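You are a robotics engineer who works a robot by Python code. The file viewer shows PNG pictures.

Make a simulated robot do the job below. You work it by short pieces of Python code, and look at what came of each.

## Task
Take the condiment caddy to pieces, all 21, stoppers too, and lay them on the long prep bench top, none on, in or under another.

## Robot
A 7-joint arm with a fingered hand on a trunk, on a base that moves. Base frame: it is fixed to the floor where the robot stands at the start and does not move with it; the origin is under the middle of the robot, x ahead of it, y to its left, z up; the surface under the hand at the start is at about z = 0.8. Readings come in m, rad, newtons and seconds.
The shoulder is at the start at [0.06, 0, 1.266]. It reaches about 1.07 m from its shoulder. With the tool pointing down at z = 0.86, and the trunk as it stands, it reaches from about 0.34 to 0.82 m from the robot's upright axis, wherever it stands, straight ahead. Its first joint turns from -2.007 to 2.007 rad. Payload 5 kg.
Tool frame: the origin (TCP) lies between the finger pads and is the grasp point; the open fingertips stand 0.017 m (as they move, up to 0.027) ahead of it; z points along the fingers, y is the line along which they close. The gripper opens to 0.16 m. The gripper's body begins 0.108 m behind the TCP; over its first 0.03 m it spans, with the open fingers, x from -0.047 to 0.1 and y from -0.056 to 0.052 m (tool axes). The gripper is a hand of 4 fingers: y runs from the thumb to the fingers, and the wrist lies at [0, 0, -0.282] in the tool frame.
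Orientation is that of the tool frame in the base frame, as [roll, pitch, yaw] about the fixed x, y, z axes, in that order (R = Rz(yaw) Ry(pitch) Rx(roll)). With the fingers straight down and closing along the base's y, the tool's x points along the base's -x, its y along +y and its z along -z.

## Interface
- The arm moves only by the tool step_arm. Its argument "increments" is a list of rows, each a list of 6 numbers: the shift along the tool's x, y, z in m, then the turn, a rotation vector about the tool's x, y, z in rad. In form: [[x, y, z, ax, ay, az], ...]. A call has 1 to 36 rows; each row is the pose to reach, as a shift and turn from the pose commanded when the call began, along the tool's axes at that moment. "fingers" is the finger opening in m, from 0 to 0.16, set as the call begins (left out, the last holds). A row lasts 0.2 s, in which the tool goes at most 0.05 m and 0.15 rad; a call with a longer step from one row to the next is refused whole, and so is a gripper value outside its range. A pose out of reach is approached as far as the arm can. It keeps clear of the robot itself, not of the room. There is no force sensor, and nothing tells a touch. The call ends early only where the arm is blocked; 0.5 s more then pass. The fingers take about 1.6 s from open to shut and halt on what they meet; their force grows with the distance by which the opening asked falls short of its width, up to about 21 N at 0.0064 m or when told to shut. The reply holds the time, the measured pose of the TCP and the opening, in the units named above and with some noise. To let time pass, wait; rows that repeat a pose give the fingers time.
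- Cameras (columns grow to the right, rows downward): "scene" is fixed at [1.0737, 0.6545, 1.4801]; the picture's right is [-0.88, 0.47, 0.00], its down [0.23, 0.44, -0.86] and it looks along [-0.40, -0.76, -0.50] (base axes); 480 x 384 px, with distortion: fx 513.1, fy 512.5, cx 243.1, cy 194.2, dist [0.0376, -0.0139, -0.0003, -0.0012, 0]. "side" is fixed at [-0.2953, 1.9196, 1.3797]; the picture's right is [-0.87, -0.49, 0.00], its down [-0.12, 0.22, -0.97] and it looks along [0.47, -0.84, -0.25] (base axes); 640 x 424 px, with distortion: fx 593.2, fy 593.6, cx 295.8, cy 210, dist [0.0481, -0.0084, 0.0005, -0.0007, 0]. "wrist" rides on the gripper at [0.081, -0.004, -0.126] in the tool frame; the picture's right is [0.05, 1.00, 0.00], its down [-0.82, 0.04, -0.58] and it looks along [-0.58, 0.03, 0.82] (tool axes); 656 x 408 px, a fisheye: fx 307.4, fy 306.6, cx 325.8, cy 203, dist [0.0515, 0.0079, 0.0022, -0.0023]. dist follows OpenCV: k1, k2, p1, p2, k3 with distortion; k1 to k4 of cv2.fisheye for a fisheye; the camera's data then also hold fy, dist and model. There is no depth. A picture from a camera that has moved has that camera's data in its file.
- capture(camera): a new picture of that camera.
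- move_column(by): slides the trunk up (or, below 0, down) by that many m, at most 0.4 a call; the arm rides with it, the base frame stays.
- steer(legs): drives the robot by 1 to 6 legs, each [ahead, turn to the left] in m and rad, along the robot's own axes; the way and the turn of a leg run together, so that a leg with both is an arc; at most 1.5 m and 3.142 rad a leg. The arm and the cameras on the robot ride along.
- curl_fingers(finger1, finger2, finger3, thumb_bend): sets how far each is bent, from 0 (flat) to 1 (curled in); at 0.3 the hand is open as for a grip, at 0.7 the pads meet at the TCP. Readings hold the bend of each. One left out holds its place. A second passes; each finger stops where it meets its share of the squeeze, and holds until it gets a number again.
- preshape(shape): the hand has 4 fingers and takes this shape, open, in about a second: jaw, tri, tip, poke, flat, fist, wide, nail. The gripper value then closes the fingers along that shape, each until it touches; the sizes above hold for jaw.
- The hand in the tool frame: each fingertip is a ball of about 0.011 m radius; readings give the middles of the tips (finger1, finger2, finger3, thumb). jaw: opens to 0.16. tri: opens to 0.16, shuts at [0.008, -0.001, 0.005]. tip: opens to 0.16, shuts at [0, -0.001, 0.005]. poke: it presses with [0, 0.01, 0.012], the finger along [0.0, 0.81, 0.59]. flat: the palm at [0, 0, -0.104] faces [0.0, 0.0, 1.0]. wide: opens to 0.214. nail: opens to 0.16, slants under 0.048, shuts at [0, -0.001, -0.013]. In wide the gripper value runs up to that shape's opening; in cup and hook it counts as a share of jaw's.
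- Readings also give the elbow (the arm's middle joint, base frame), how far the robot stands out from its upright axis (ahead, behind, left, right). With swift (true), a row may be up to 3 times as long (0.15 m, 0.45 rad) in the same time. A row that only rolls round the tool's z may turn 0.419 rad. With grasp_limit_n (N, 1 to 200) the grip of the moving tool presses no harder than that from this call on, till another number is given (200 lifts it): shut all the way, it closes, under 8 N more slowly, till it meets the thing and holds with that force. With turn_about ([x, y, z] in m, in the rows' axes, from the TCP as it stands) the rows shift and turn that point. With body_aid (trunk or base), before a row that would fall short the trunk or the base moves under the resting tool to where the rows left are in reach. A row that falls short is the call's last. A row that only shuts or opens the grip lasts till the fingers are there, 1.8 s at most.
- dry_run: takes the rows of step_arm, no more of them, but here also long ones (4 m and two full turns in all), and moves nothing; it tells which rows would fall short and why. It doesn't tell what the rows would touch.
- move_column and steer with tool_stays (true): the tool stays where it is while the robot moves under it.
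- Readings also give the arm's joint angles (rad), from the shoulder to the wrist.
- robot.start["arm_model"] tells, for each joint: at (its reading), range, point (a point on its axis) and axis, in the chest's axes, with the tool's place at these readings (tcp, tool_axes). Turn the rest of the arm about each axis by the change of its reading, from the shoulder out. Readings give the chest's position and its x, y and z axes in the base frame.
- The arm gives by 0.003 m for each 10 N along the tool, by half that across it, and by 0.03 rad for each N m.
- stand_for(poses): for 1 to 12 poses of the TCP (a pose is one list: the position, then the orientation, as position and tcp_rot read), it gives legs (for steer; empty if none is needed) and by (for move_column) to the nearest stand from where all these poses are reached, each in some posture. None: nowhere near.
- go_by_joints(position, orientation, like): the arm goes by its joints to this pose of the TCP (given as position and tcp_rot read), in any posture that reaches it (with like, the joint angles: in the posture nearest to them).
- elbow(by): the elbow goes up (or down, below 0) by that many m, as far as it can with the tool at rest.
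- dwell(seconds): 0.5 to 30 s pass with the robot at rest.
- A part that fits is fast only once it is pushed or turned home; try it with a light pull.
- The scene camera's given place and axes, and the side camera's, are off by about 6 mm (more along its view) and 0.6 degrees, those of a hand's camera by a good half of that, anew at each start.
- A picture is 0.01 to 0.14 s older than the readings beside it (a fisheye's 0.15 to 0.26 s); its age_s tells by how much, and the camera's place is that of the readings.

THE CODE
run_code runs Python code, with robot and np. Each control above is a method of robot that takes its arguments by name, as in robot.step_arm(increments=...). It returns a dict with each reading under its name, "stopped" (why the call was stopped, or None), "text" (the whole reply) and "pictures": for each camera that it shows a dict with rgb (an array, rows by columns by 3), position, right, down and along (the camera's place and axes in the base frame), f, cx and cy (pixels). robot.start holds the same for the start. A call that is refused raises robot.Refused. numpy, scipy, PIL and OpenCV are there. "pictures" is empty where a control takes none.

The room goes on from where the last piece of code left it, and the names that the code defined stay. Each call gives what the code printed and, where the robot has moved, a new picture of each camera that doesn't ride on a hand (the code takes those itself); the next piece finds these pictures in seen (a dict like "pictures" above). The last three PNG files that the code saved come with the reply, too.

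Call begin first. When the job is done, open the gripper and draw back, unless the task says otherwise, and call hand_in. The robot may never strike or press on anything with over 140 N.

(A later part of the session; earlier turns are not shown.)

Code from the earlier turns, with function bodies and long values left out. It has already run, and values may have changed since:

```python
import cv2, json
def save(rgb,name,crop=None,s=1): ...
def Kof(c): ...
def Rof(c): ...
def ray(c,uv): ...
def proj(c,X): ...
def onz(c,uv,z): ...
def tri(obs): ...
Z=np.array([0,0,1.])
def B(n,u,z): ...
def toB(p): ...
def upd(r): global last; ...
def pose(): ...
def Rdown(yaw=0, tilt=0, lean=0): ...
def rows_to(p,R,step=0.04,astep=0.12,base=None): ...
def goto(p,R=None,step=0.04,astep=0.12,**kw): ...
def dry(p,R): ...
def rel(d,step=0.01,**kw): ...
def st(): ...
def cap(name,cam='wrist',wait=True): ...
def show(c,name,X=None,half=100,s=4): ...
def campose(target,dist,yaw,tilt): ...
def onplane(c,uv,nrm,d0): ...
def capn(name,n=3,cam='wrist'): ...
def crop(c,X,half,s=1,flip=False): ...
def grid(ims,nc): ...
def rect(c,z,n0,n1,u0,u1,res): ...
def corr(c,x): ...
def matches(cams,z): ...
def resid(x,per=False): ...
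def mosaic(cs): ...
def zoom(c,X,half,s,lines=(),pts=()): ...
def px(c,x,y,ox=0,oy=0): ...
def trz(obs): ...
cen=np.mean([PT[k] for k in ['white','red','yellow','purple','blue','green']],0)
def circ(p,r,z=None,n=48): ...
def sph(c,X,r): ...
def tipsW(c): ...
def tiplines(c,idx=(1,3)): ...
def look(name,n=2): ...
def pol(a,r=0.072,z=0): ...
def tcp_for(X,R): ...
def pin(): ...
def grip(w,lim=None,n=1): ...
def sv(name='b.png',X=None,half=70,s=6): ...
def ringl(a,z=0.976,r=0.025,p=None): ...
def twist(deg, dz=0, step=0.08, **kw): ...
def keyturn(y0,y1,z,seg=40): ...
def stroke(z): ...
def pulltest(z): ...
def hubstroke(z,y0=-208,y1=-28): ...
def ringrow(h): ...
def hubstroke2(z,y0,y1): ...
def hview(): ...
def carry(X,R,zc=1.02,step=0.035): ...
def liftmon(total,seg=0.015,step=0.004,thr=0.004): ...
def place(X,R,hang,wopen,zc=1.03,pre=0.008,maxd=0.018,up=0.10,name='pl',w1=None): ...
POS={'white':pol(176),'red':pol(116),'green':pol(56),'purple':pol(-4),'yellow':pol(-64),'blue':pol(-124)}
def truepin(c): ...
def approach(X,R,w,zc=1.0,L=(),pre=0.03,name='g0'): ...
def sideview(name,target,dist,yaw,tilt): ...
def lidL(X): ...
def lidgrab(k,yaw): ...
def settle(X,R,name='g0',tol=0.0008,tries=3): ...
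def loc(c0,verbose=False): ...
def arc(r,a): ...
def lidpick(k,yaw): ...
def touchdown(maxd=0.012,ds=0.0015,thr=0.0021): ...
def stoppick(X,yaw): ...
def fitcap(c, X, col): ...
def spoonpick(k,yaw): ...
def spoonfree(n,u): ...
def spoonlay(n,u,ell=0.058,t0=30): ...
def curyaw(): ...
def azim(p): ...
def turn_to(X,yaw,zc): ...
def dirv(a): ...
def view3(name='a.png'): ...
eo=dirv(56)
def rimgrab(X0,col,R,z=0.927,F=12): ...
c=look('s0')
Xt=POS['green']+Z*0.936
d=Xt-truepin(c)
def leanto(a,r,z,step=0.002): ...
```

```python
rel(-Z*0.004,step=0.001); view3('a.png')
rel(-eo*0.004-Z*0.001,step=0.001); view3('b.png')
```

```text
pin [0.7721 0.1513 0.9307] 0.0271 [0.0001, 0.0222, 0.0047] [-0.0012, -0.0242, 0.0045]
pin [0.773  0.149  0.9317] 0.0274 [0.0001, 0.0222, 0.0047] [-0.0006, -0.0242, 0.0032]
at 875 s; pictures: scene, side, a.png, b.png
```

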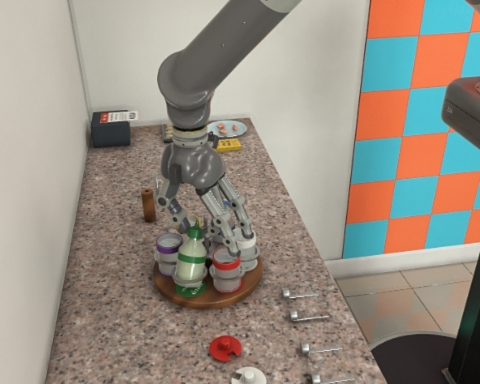

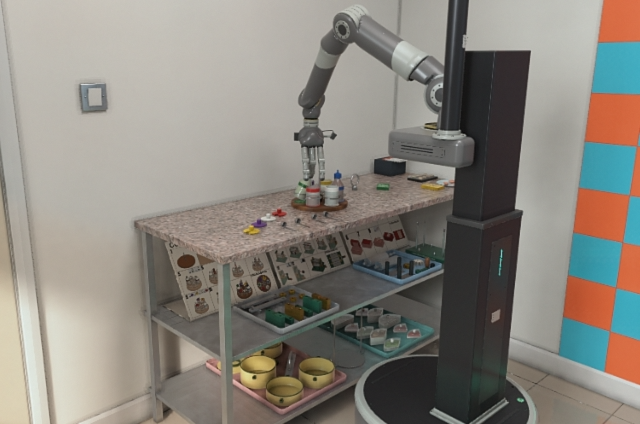

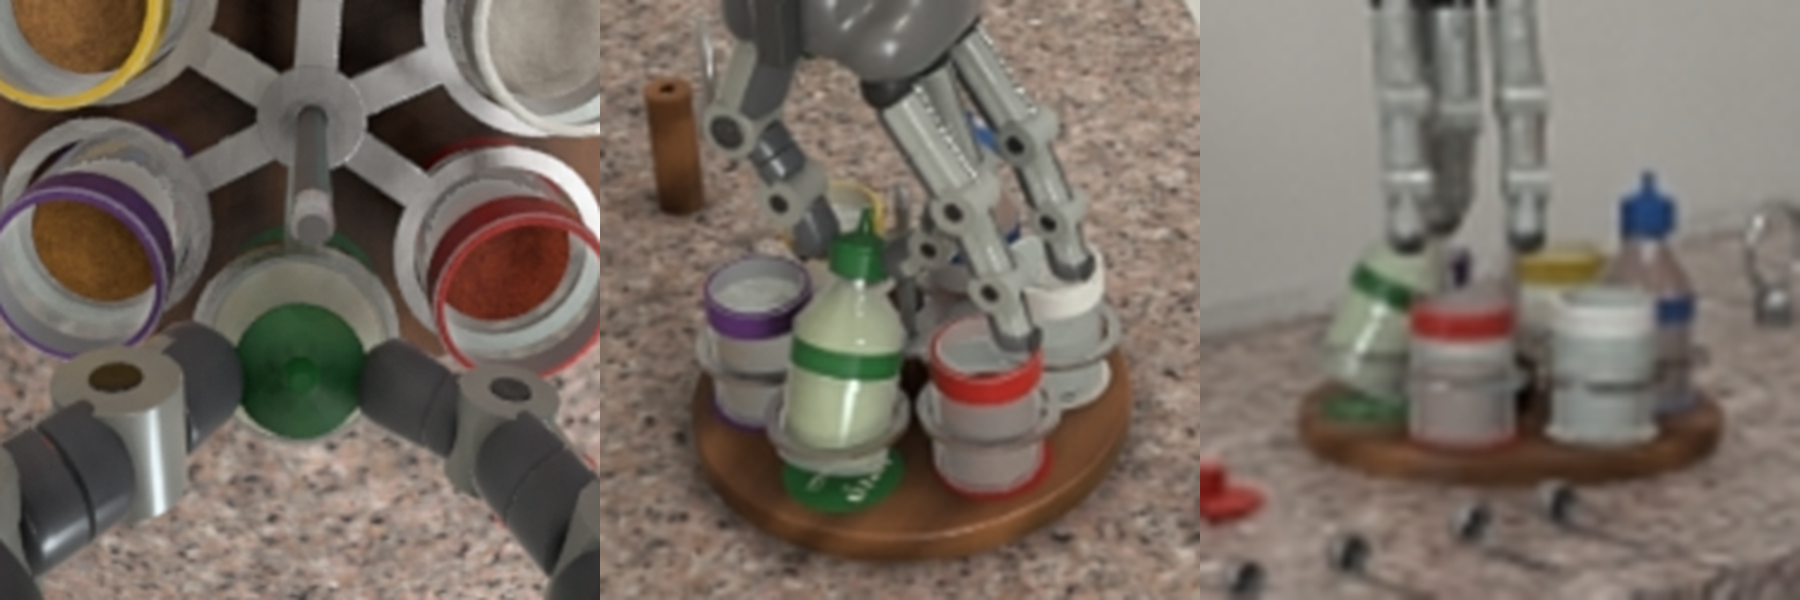

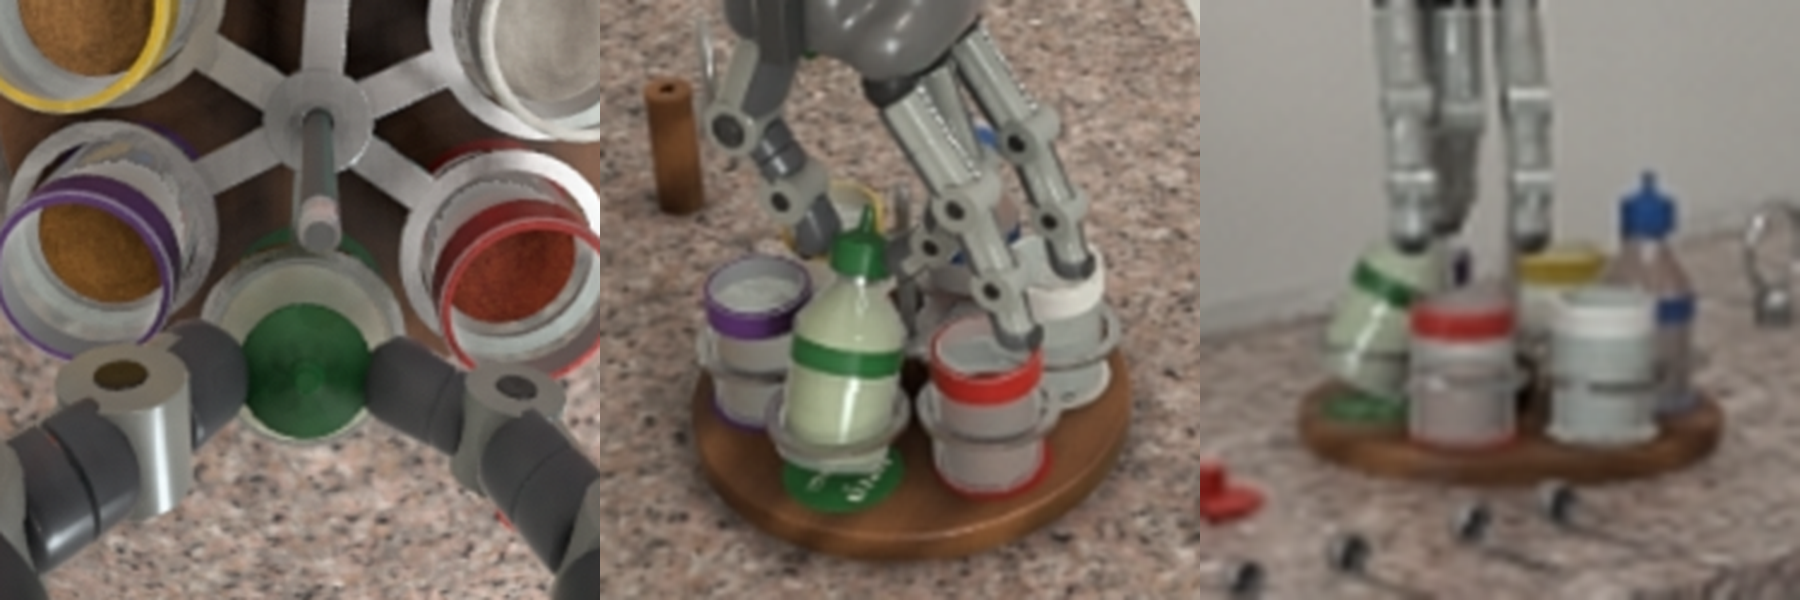

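```python
st()
rel(Z*0.006+eo*0.002,step=0.002); view3('a.png'); st()
rel(Z*0.004,step=0.001); view3('b.png'); st()
```

```text
t 874.7 B [0.7736 0.1499 0.9352] w 0.0274 bend [0.27, 0.65, 0.26, 0.63] q [-0.339, 0.909, -0.476, 1.597, -2.344, -0.888, 0.431]
pin [0.7702 0.1478 0.9318] 0.0272 [0.0001, 0.0222, 0.0047] [-0.0006, -0.0242, 0.0032]
t 876.2 B [0.7712 0.1494 0.9352] w 0.0272 bend [0.27, 0.65, 0.26, 0.63] q [-0.344, 0.906, -0.482, 1.6, -2.346, -0.895, 0.438]
pin [0.77   0.1459 0.9361] 0.027 [0.0001, 0.0222, 0.0047] [-0.0004, -0.0242, 0.0042]
t 877.8 B [0.7705 0.1474 0.9389] w 0.027 bend [0.27, 0.65, 0.26, 0.63] q [-0.344, 0.902, -0.485, 1.6, -2.347, -0.902, 0.442]
at 878 s; pictures: scene, side, a.png, b.png
```

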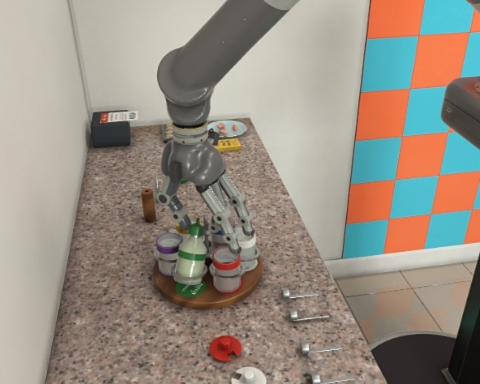

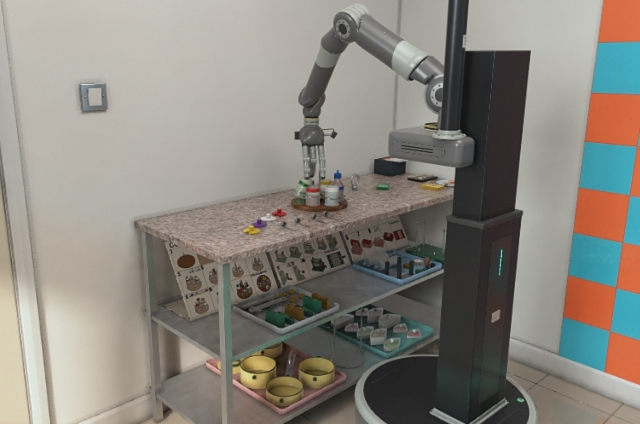

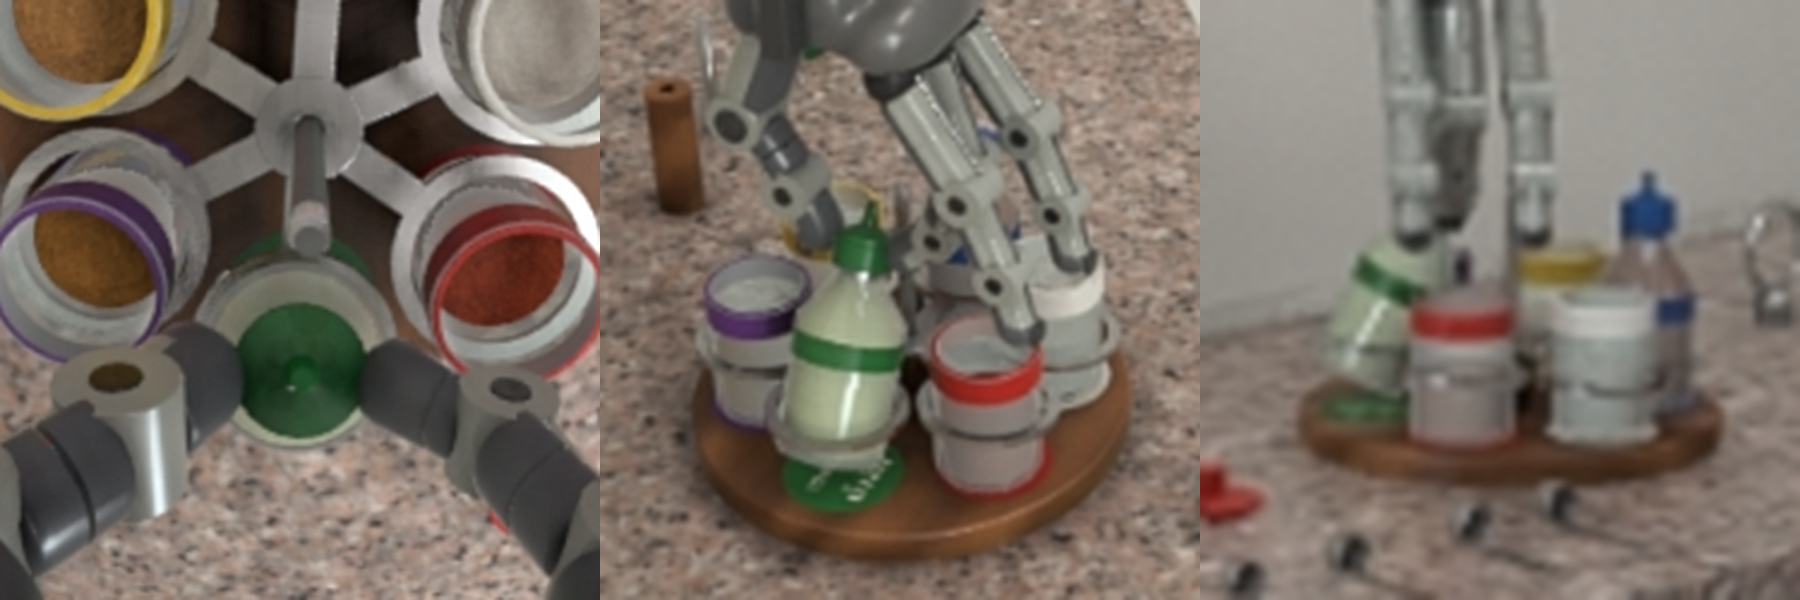

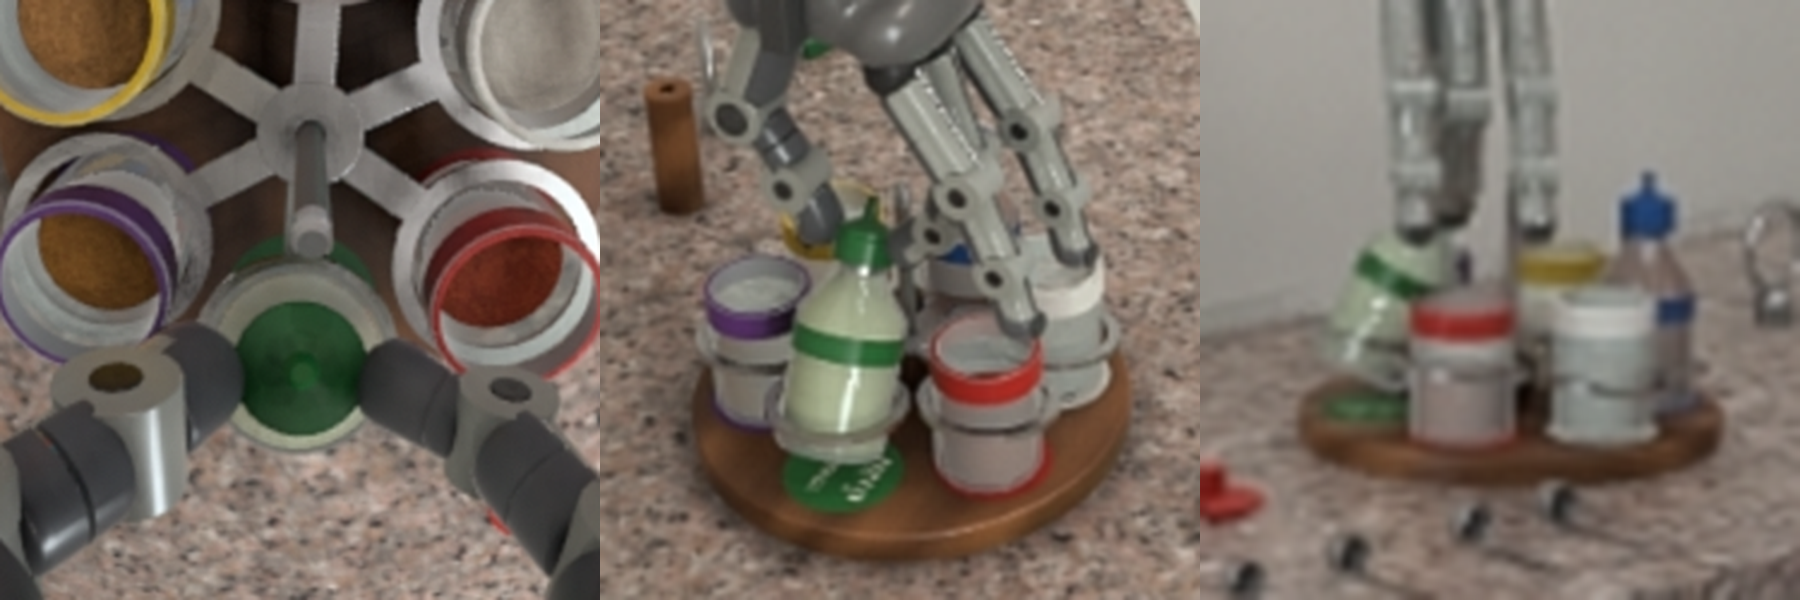

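```python
rel(-eo*0.004+Z*0.002,step=0.001); view3('a.png'); st()
rel(-eo*0.003+Z*0.003,step=0.001); view3('b.png'); st()
```

```text
pin [0.7674 0.1434 0.9393] 0.027 [0.0001, 0.0222, 0.0047] [-0.0004, -0.0242, 0.0042]
t 879.5 B [0.768  0.1441 0.9415] w 0.027 bend [0.27, 0.65, 0.26, 0.63] q [-0.34, 0.894, -0.487, 1.611, -2.347, -0.899, 0.431]
pin [0.7643 0.1415 0.9385] 0.027 [0.0001, 0.0222, 0.0047] [0.0, -0.0255, 0.0033]
t 881.2 B [0.7662 0.1428 0.9428] w 0.027 bend [0.27, 0.64, 0.26, 0.63] q [-0.33, 0.883, -0.473, 1.62, -2.367, -0.894, 0.435]
at 881 s; pictures: scene, side, a.png, b.png
```

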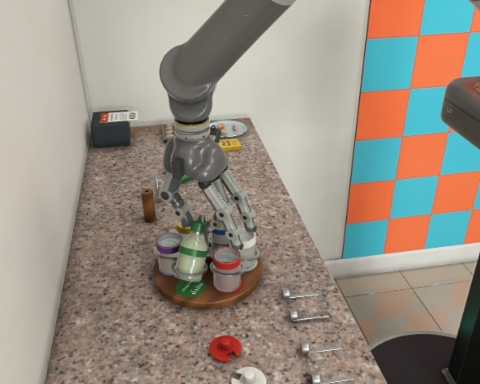

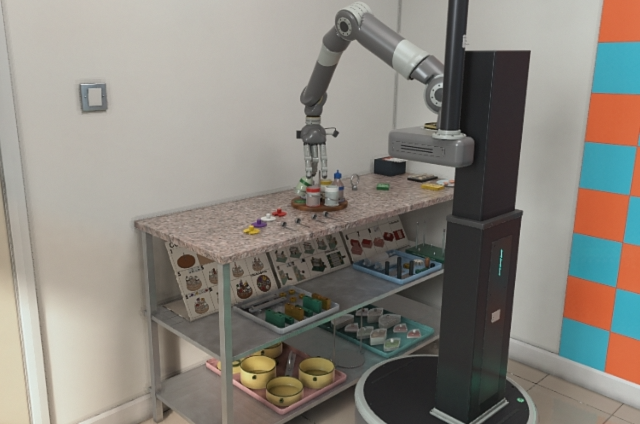

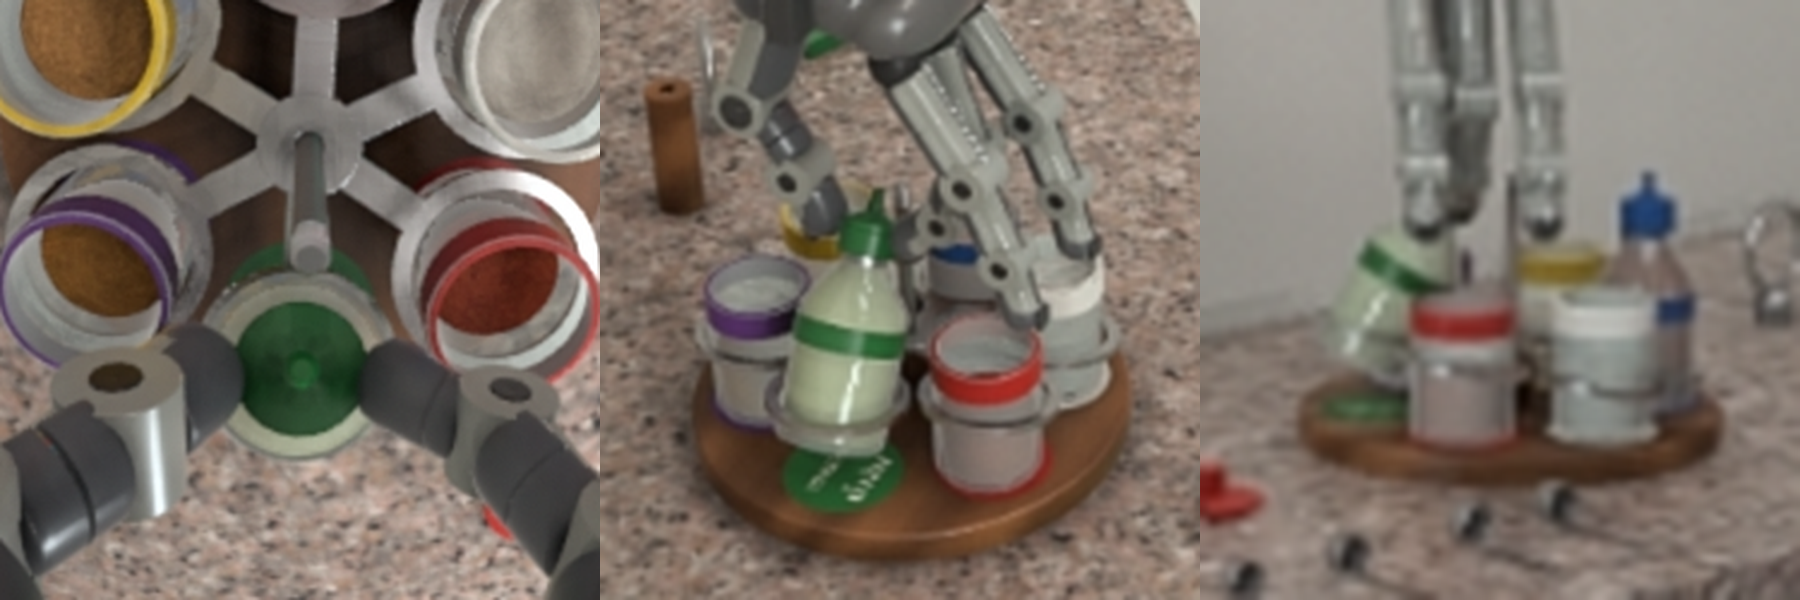

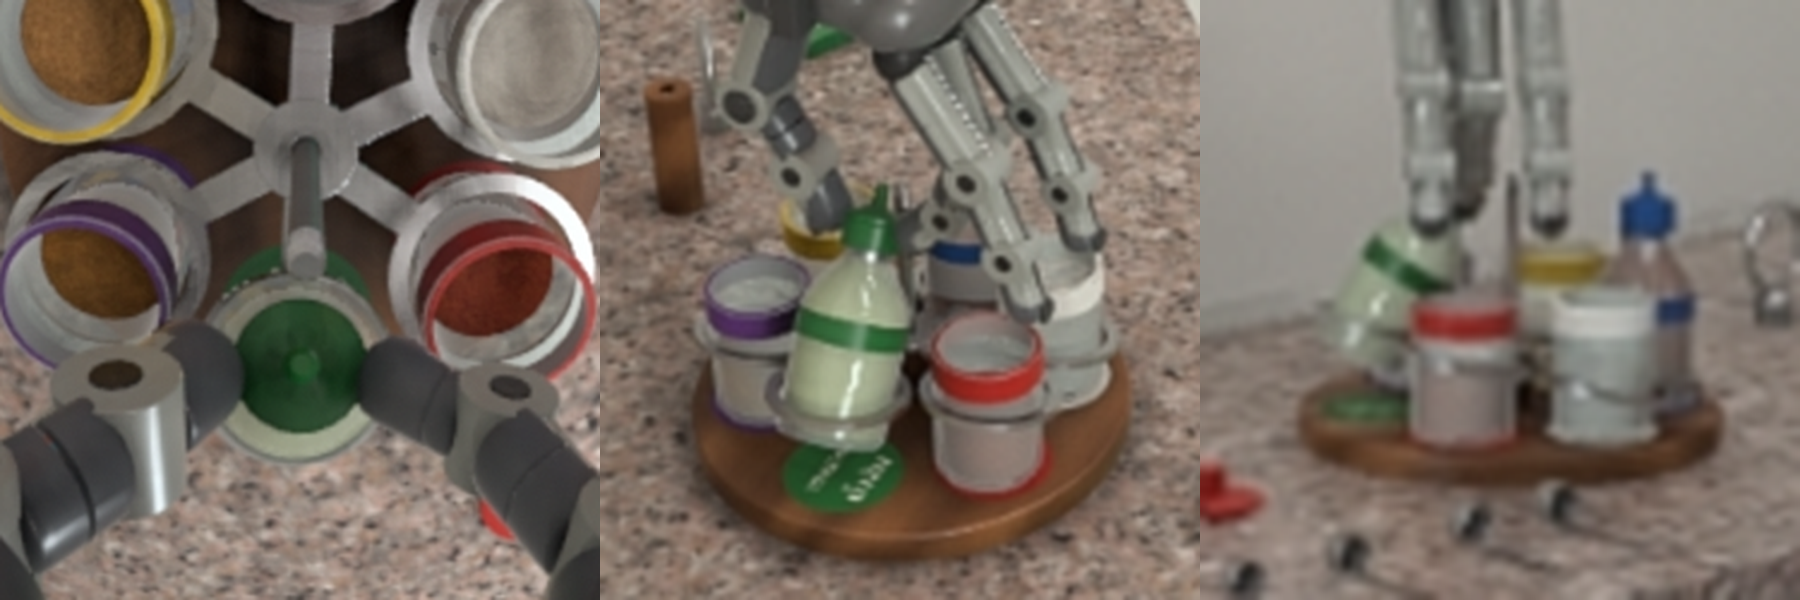

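```python
rel(-eo*0.003+Z*0.003,step=0.001); view3('a.png'); st()
sv(X=cen+Z*0.87,half=70,s=6)
```

```text
pin [0.7647 0.1382 0.9388] 0.0267 [0.0001, 0.0222, 0.0047] [-0.0005, -0.0239, 0.0044]
t 882.7 B [0.7654 0.1401 0.943 ] w 0.0267 bend [0.27, 0.64, 0.26, 0.64] q [-0.328, 0.878, -0.475, 1.625, -2.367, -0.895, 0.431]
at 883 s; pictures: scene, side, a.png, b.png
```

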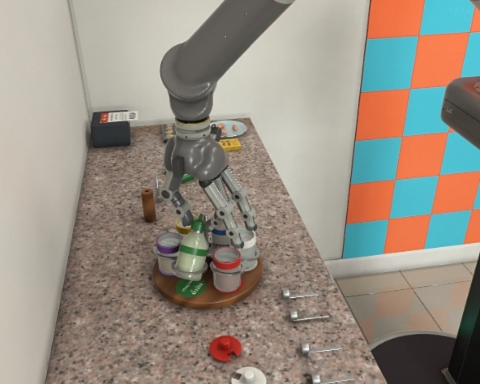

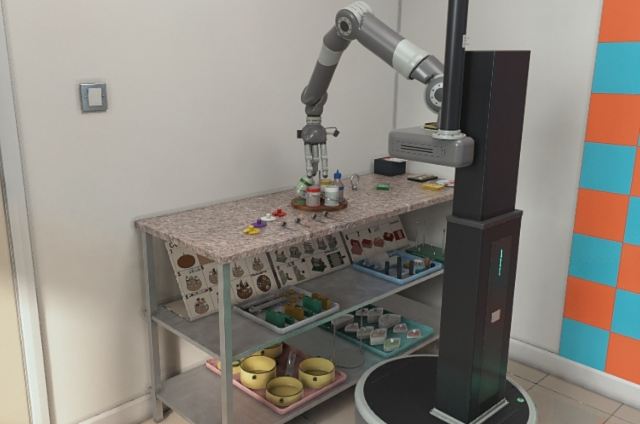

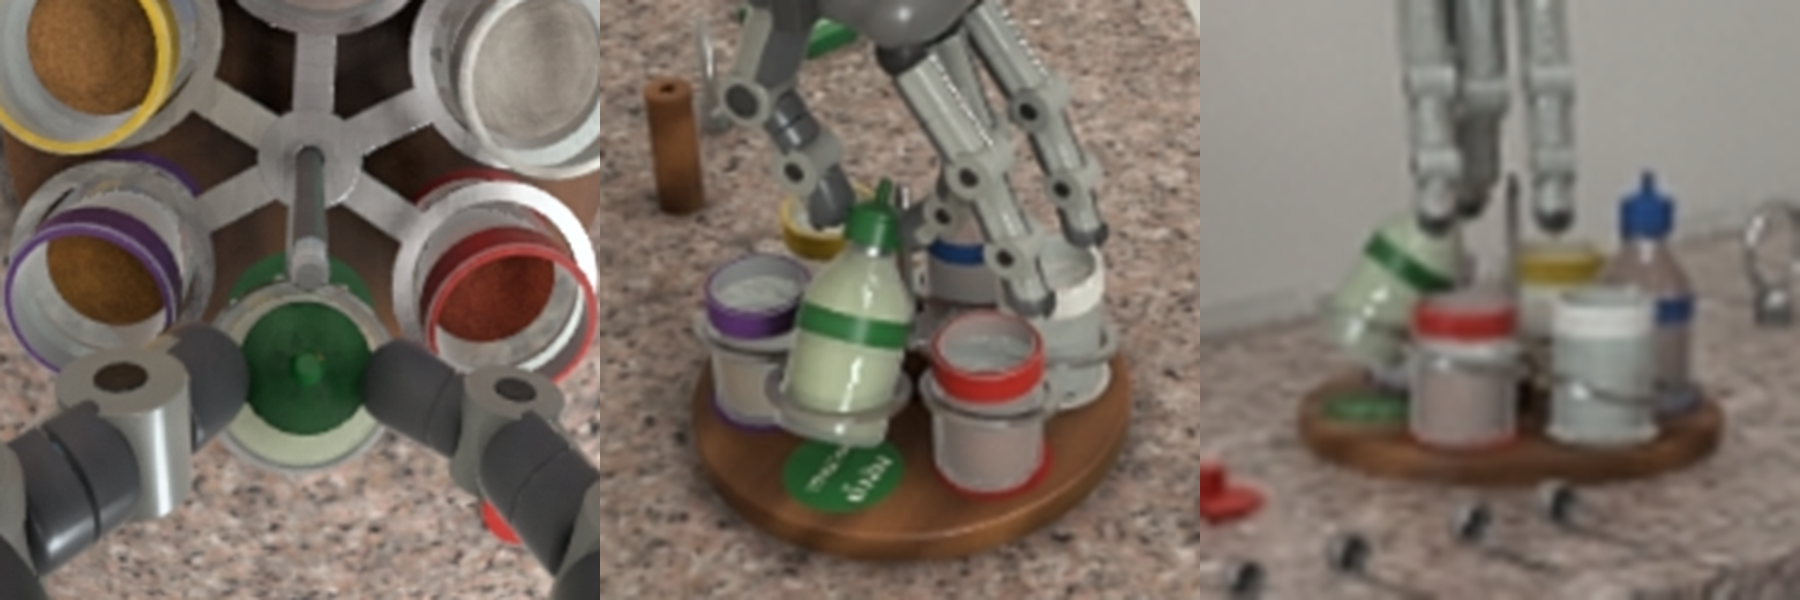

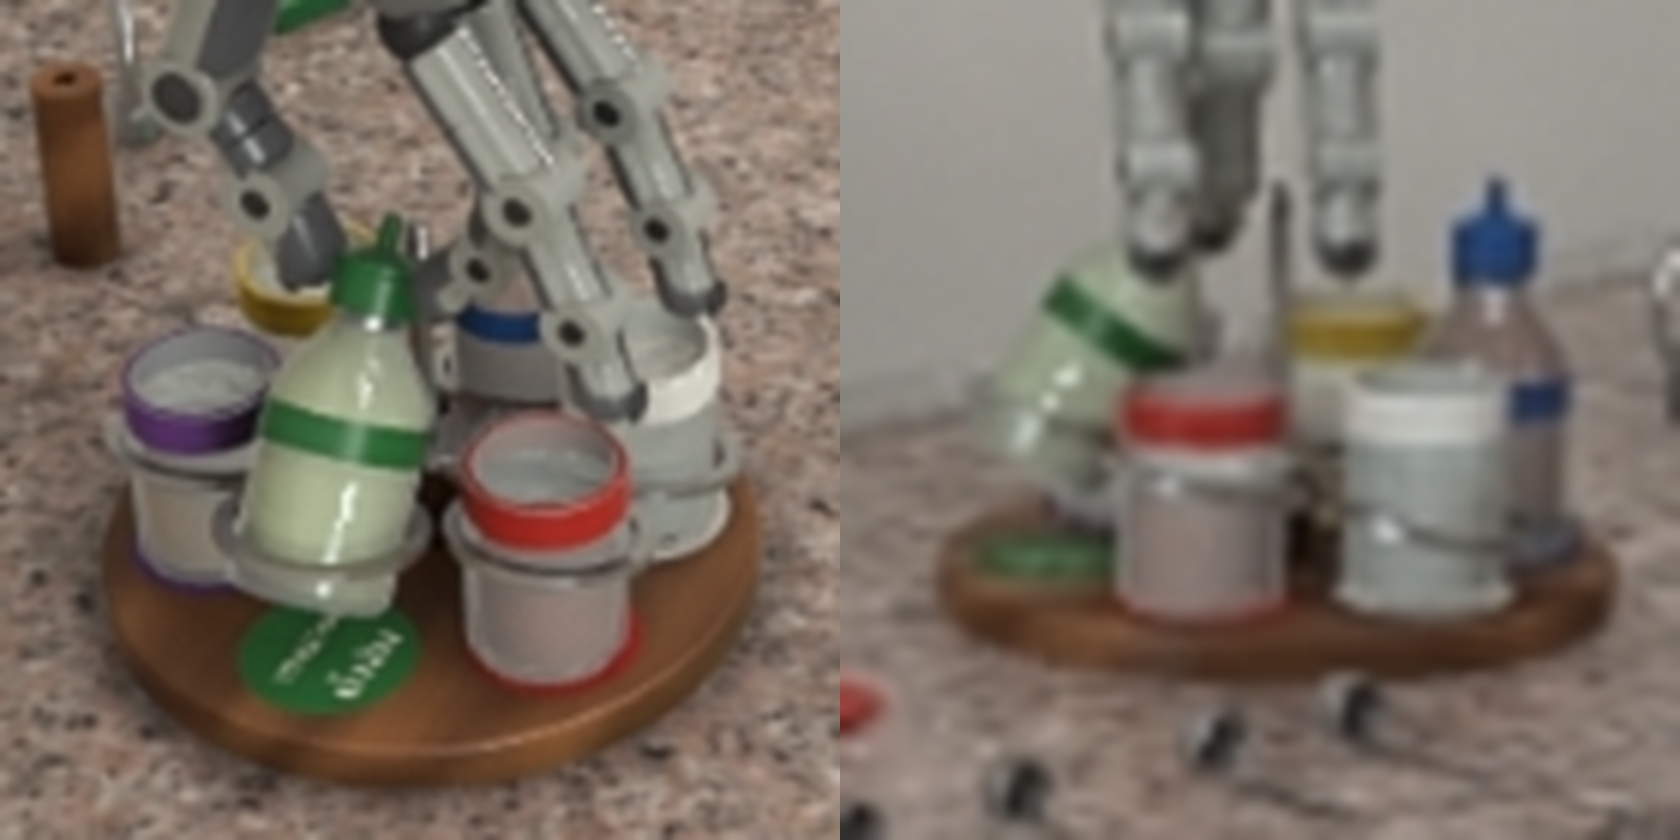

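```python
rel(-eo*0.001+Z*0.002,step=0.001); view3('a.png'); st()
rel(-eo*0.001+Z*0.002,step=0.001); view3('b.png'); st()
```

```text
pin [0.7644 0.138  0.9419] 0.0267 [0.0001, 0.0222, 0.0047] [0.0004, -0.0246, 0.0048]
t 884.3 B [0.7643 0.1392 0.9457] w 0.0267 bend [0.27, 0.64, 0.26, 0.64] q [-0.328, 0.873, -0.476, 1.63, -2.367, -0.895, 0.429]
pin [0.7624 0.1355 0.9452] 0.0267 [0.0001, 0.0222, 0.0047] [0.0004, -0.0246, 0.0048]
t 885.4 B [0.7628 0.1369 0.9473] w 0.0267 bend [0.27, 0.64, 0.26, 0.64] q [-0.328, 0.869, -0.48, 1.632, -2.368, -0.897, 0.429]
at 885 s; pictures: scene, side, a.png, b.png
```

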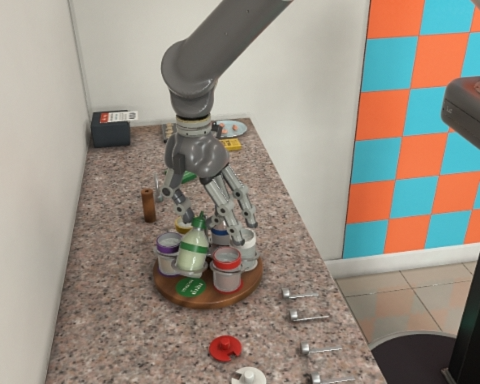

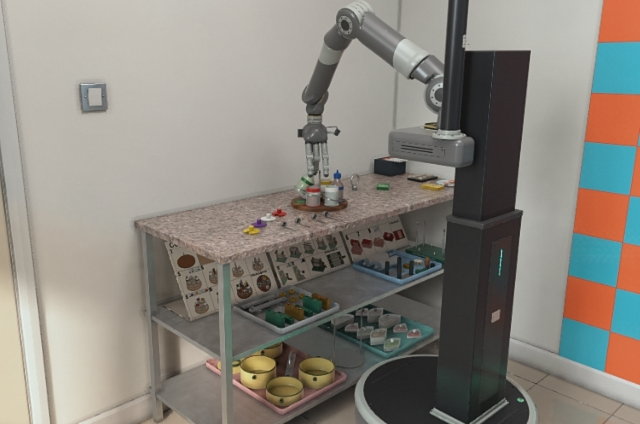

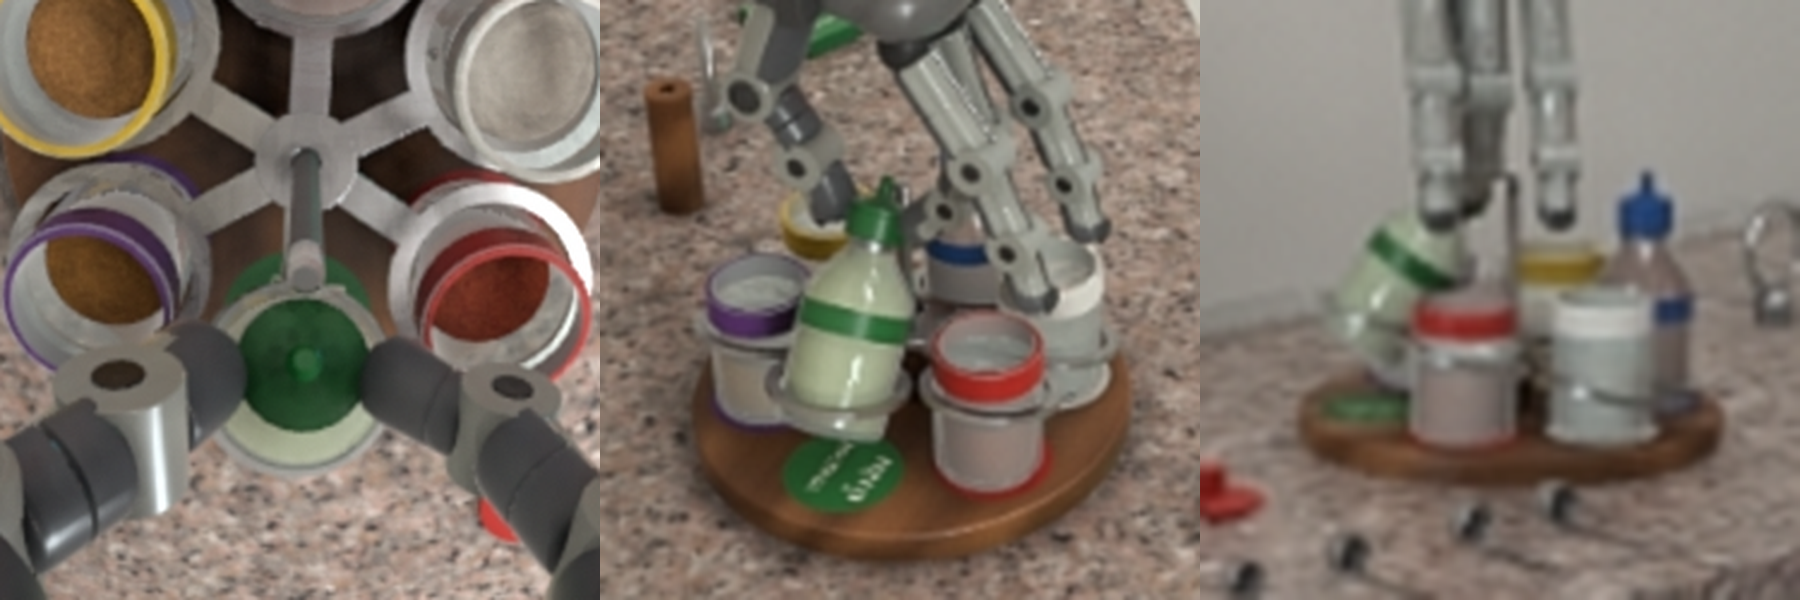

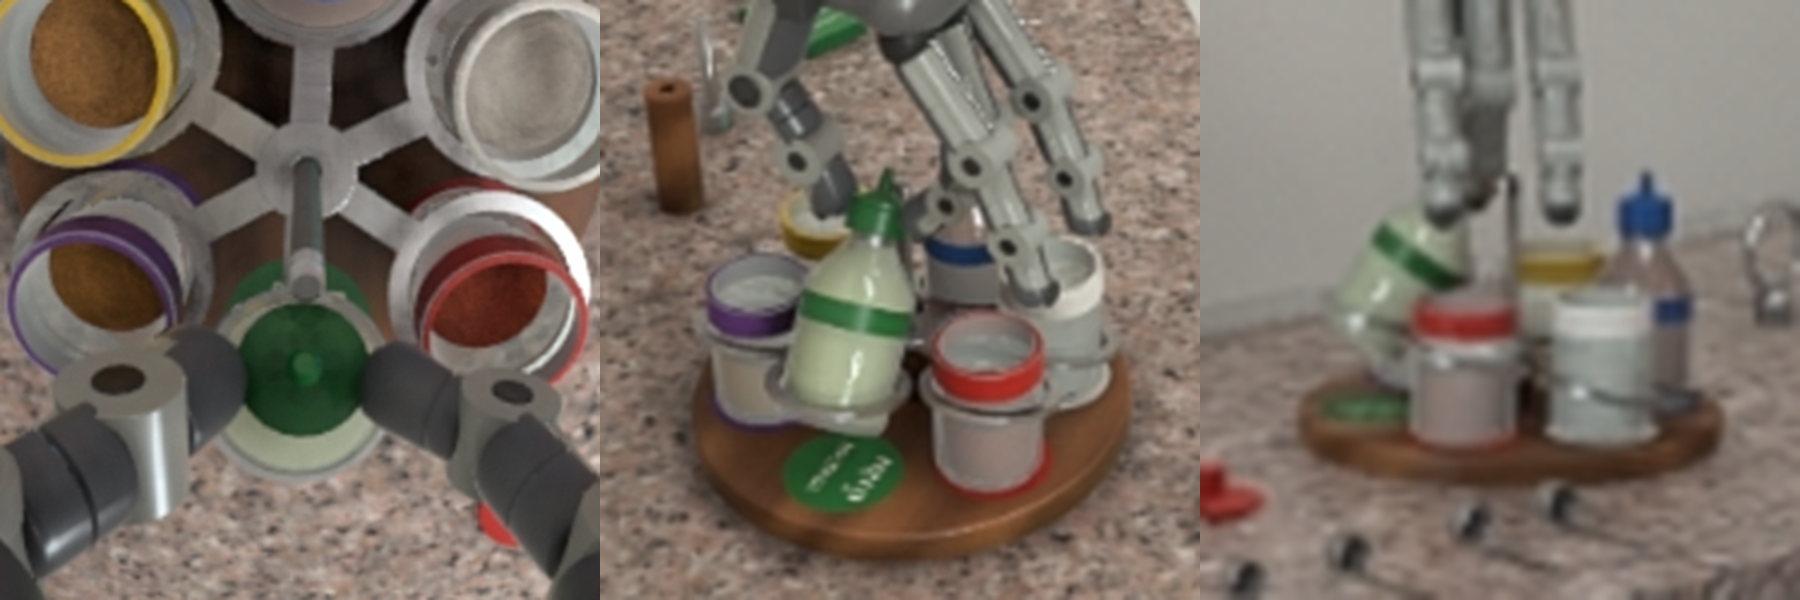

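```python
leanto(56,0.027,0.938,step=0.001); 
leanto(56,0.042,0.933,step=0.0015); view3('a.png')
leanto(56,0.072,0.932,step=0.003)
leanto(56,0.072,0.927,step=0.001); view3('b.png')
```

```text
pin [0.7747 0.155  0.931 ] 0.0267 [0.0001, 0.0222, 0.0047] [0.0, -0.0241, 0.0032]
pin [0.7899 0.1781 0.9257] 0.0266 [0.0001, 0.0222, 0.0047] [0.0, -0.0241, 0.0032]
at 898 s; pictures: scene, side, a.png, b.png
```

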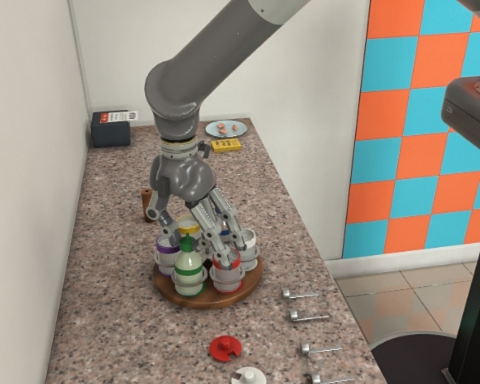

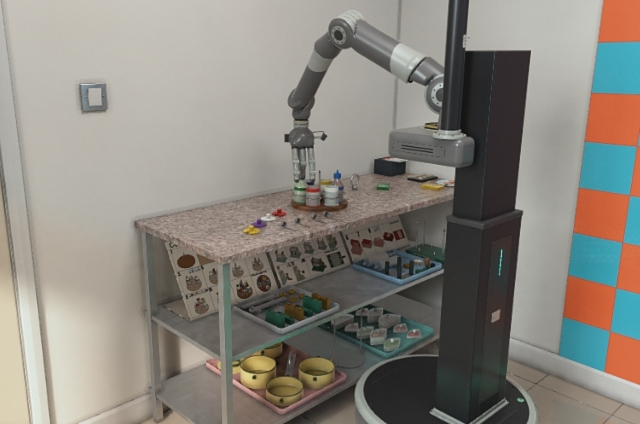

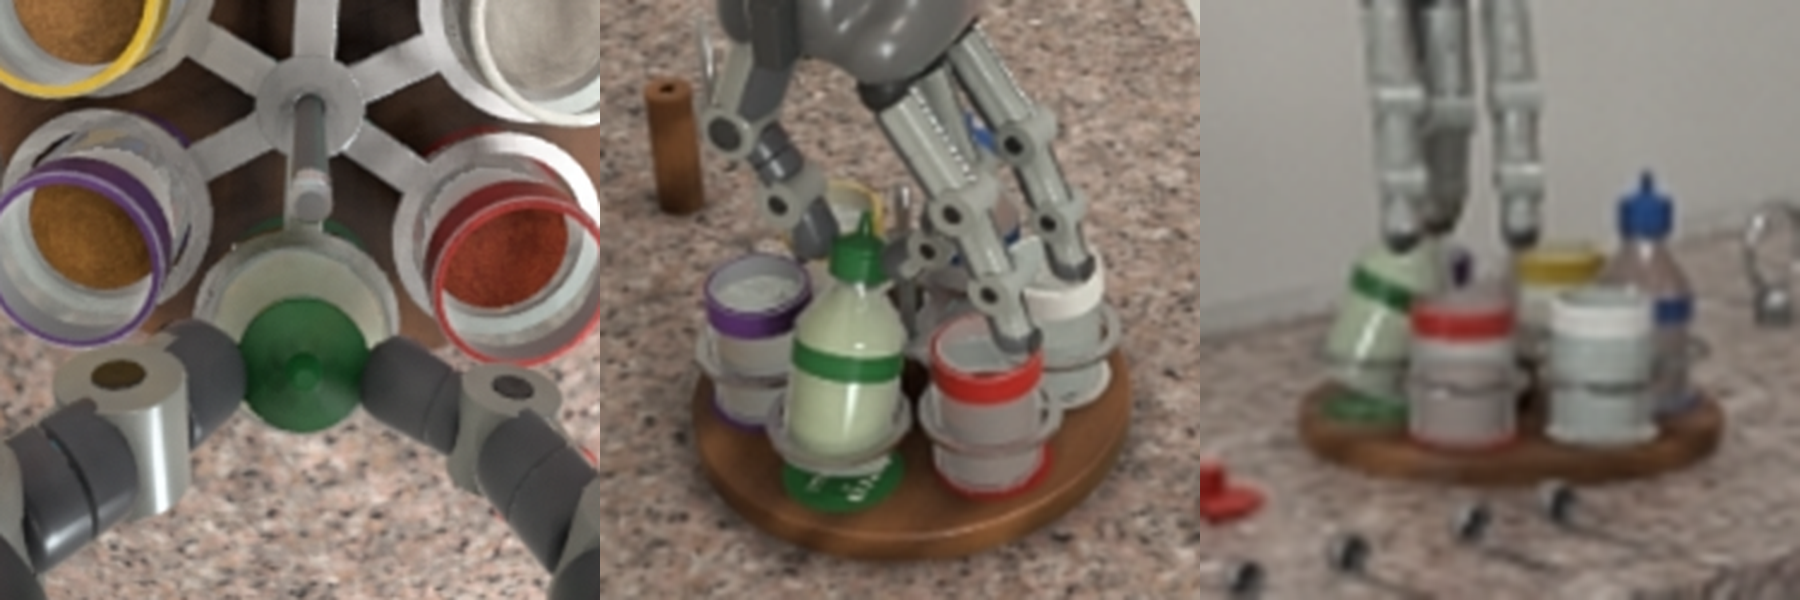

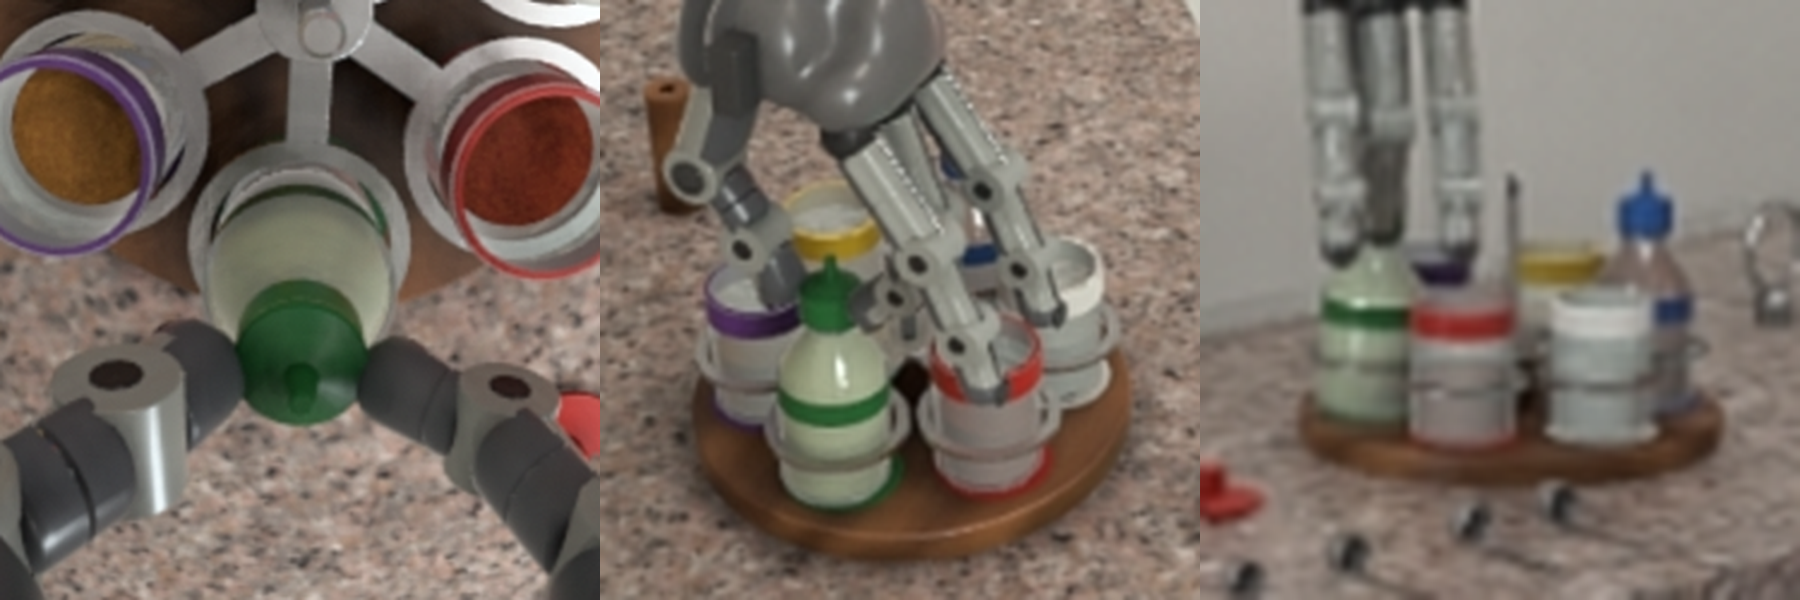

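```python
grip(0.042,200,2); rel(Z*0.07,step=0.02)
turn_to(B(0.55,0.42,0),0,1.02); grip(0.16,200,1); st()
def dry_path(poses):
    rows=[rows_to(p,R,10,10)[-1] for p,R in poses]
    return robot.dry_run(increments=rows)['text'][:400]
path=[(B(0.42,0.55,0.97),Rdown(0,10)),(B(0.40,0.58,0.85),Rdown(0,30)),(B(0.40,0.58,0.70),Rdown(0,45)),(B(0.44,0.56,0.61),Rdown(0,55)),(B(0.55,0.54,0.60),Rdown(0,60)),(B(0.66,0.52,0.595),Rdown(0,60))]
print(dry_path(path))
```

```text
t 905.8 B [0.5505 0.4209 1.025 ] w 0.1594 bend [0.01, 0.3, 0.01, 0.31] q [-1.258, 0.567, -0.752, 2.059, -2.342, -0.852, 1.93]
would fall short: row 2, 3, 4, 5, 6 (row 2: the arm would meet the robot's body; short by 0.032 m and 0.087 rad; the last pose is in reach with the trunk moved by -0.05 m; with body_aid the robot looks for a place from which the rows are in reach)
fingertips at the last pose, as now bent (base frame): [[0.801, 0.417, 0.576], [0.822, 0.374, 0.591], [0.83, 0.408, 0.628], [0.763, 0.201, 0.592]]
at 906 s; pictures: scene, side
```

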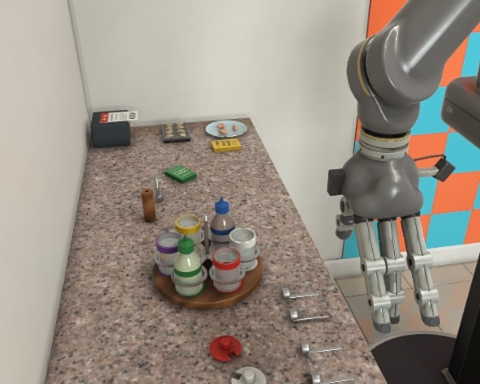

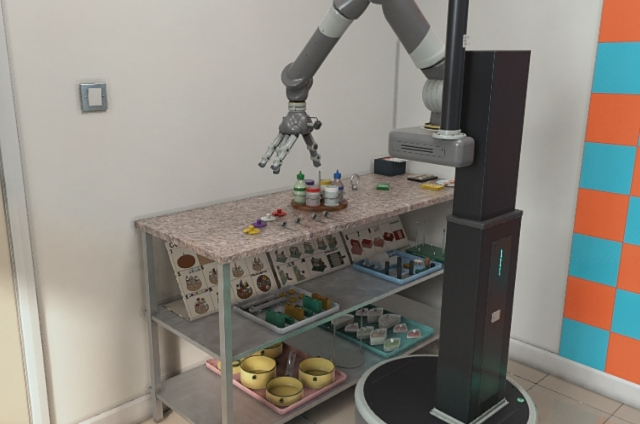

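```python
R=Rdown(56,0,-2.3)
Xg=POS['green']+Z*0.941
turn_to(Xg,56,1.0); grip(0.042,200,1)
goto(tcp_for(Xg*[1,1,0]+Z*0.975,R),R,step=0.015)
Xg=rimgrab(Xg,'green',R,z=0.9285,F=10)
ref=capn('ref',4,'scene')
def baseshift():
    a=capn('scene',3,'scene'); g=lambda c:cv2.GaussianBlur(c['rgb'].astype(np.float32),(0,0),0.7)
    A,Bm=g(ref),g(a); out=[]
    for (x0,y0,x1,y1) in ((205,292,250,310),(246,262,270,298),(150,275,180,305)):
        f=lambda I:(I[...,0]-I[...,2])/(I.sum(2)+1)
        t=f(A)[y0:y1,x0:x1]; res=cv2.matchTemplate(cv2.resize(f(Bm)[y0-10:y1+10,x0-10:x1+10],None,fx=4,fy=4,interpolation=cv2.INTER_CUBIC),cv2.resize(t,None,fx=4,fy=4,interpolation=cv2.INTER_CUBIC),cv2.TM_SQDIFF)
        l=cv2.minMaxLoc(res)[2]; out.append((l[0]/4-10,l[1]/4-10))
    return out
leanto(56,0.054,0.9325); leanto(56,0.041,0.932); view3('a.png'); print(baseshift())
```

```text
[0.7933 0.1809 0.941 ]
settled err mm [-3.2143 -0.3494  0.6996]
settled err mm [-0.4497 -0.2251  0.4457]
0.0245 [[0.0299, 0.1013, 0.0021], [0.0003, 0.0203, 0.0066], [-0.0297, 0.0967, 0.0037], [-0.0002, -0.0255, 0.0047]]
t 919.8 B [0.7939 0.1845 0.9325] w 0.0245 bend [0.21, 0.65, 0.25, 0.63] q [-0.351, 0.977, -0.457, 1.449, -2.342, -1.025, 0.571]
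[0.7931 0.1819 0.9293]
pin [0.774  0.1561 0.9357] 0.0245 [0.0003, 0.0203, 0.0066] [0.0005, -0.0249, 0.0043]
[(0.0, 0.0), (0.0, 0.0), (0.25, 0.0)]
at 926 s; pictures: scene, side, b.png, a.png
```

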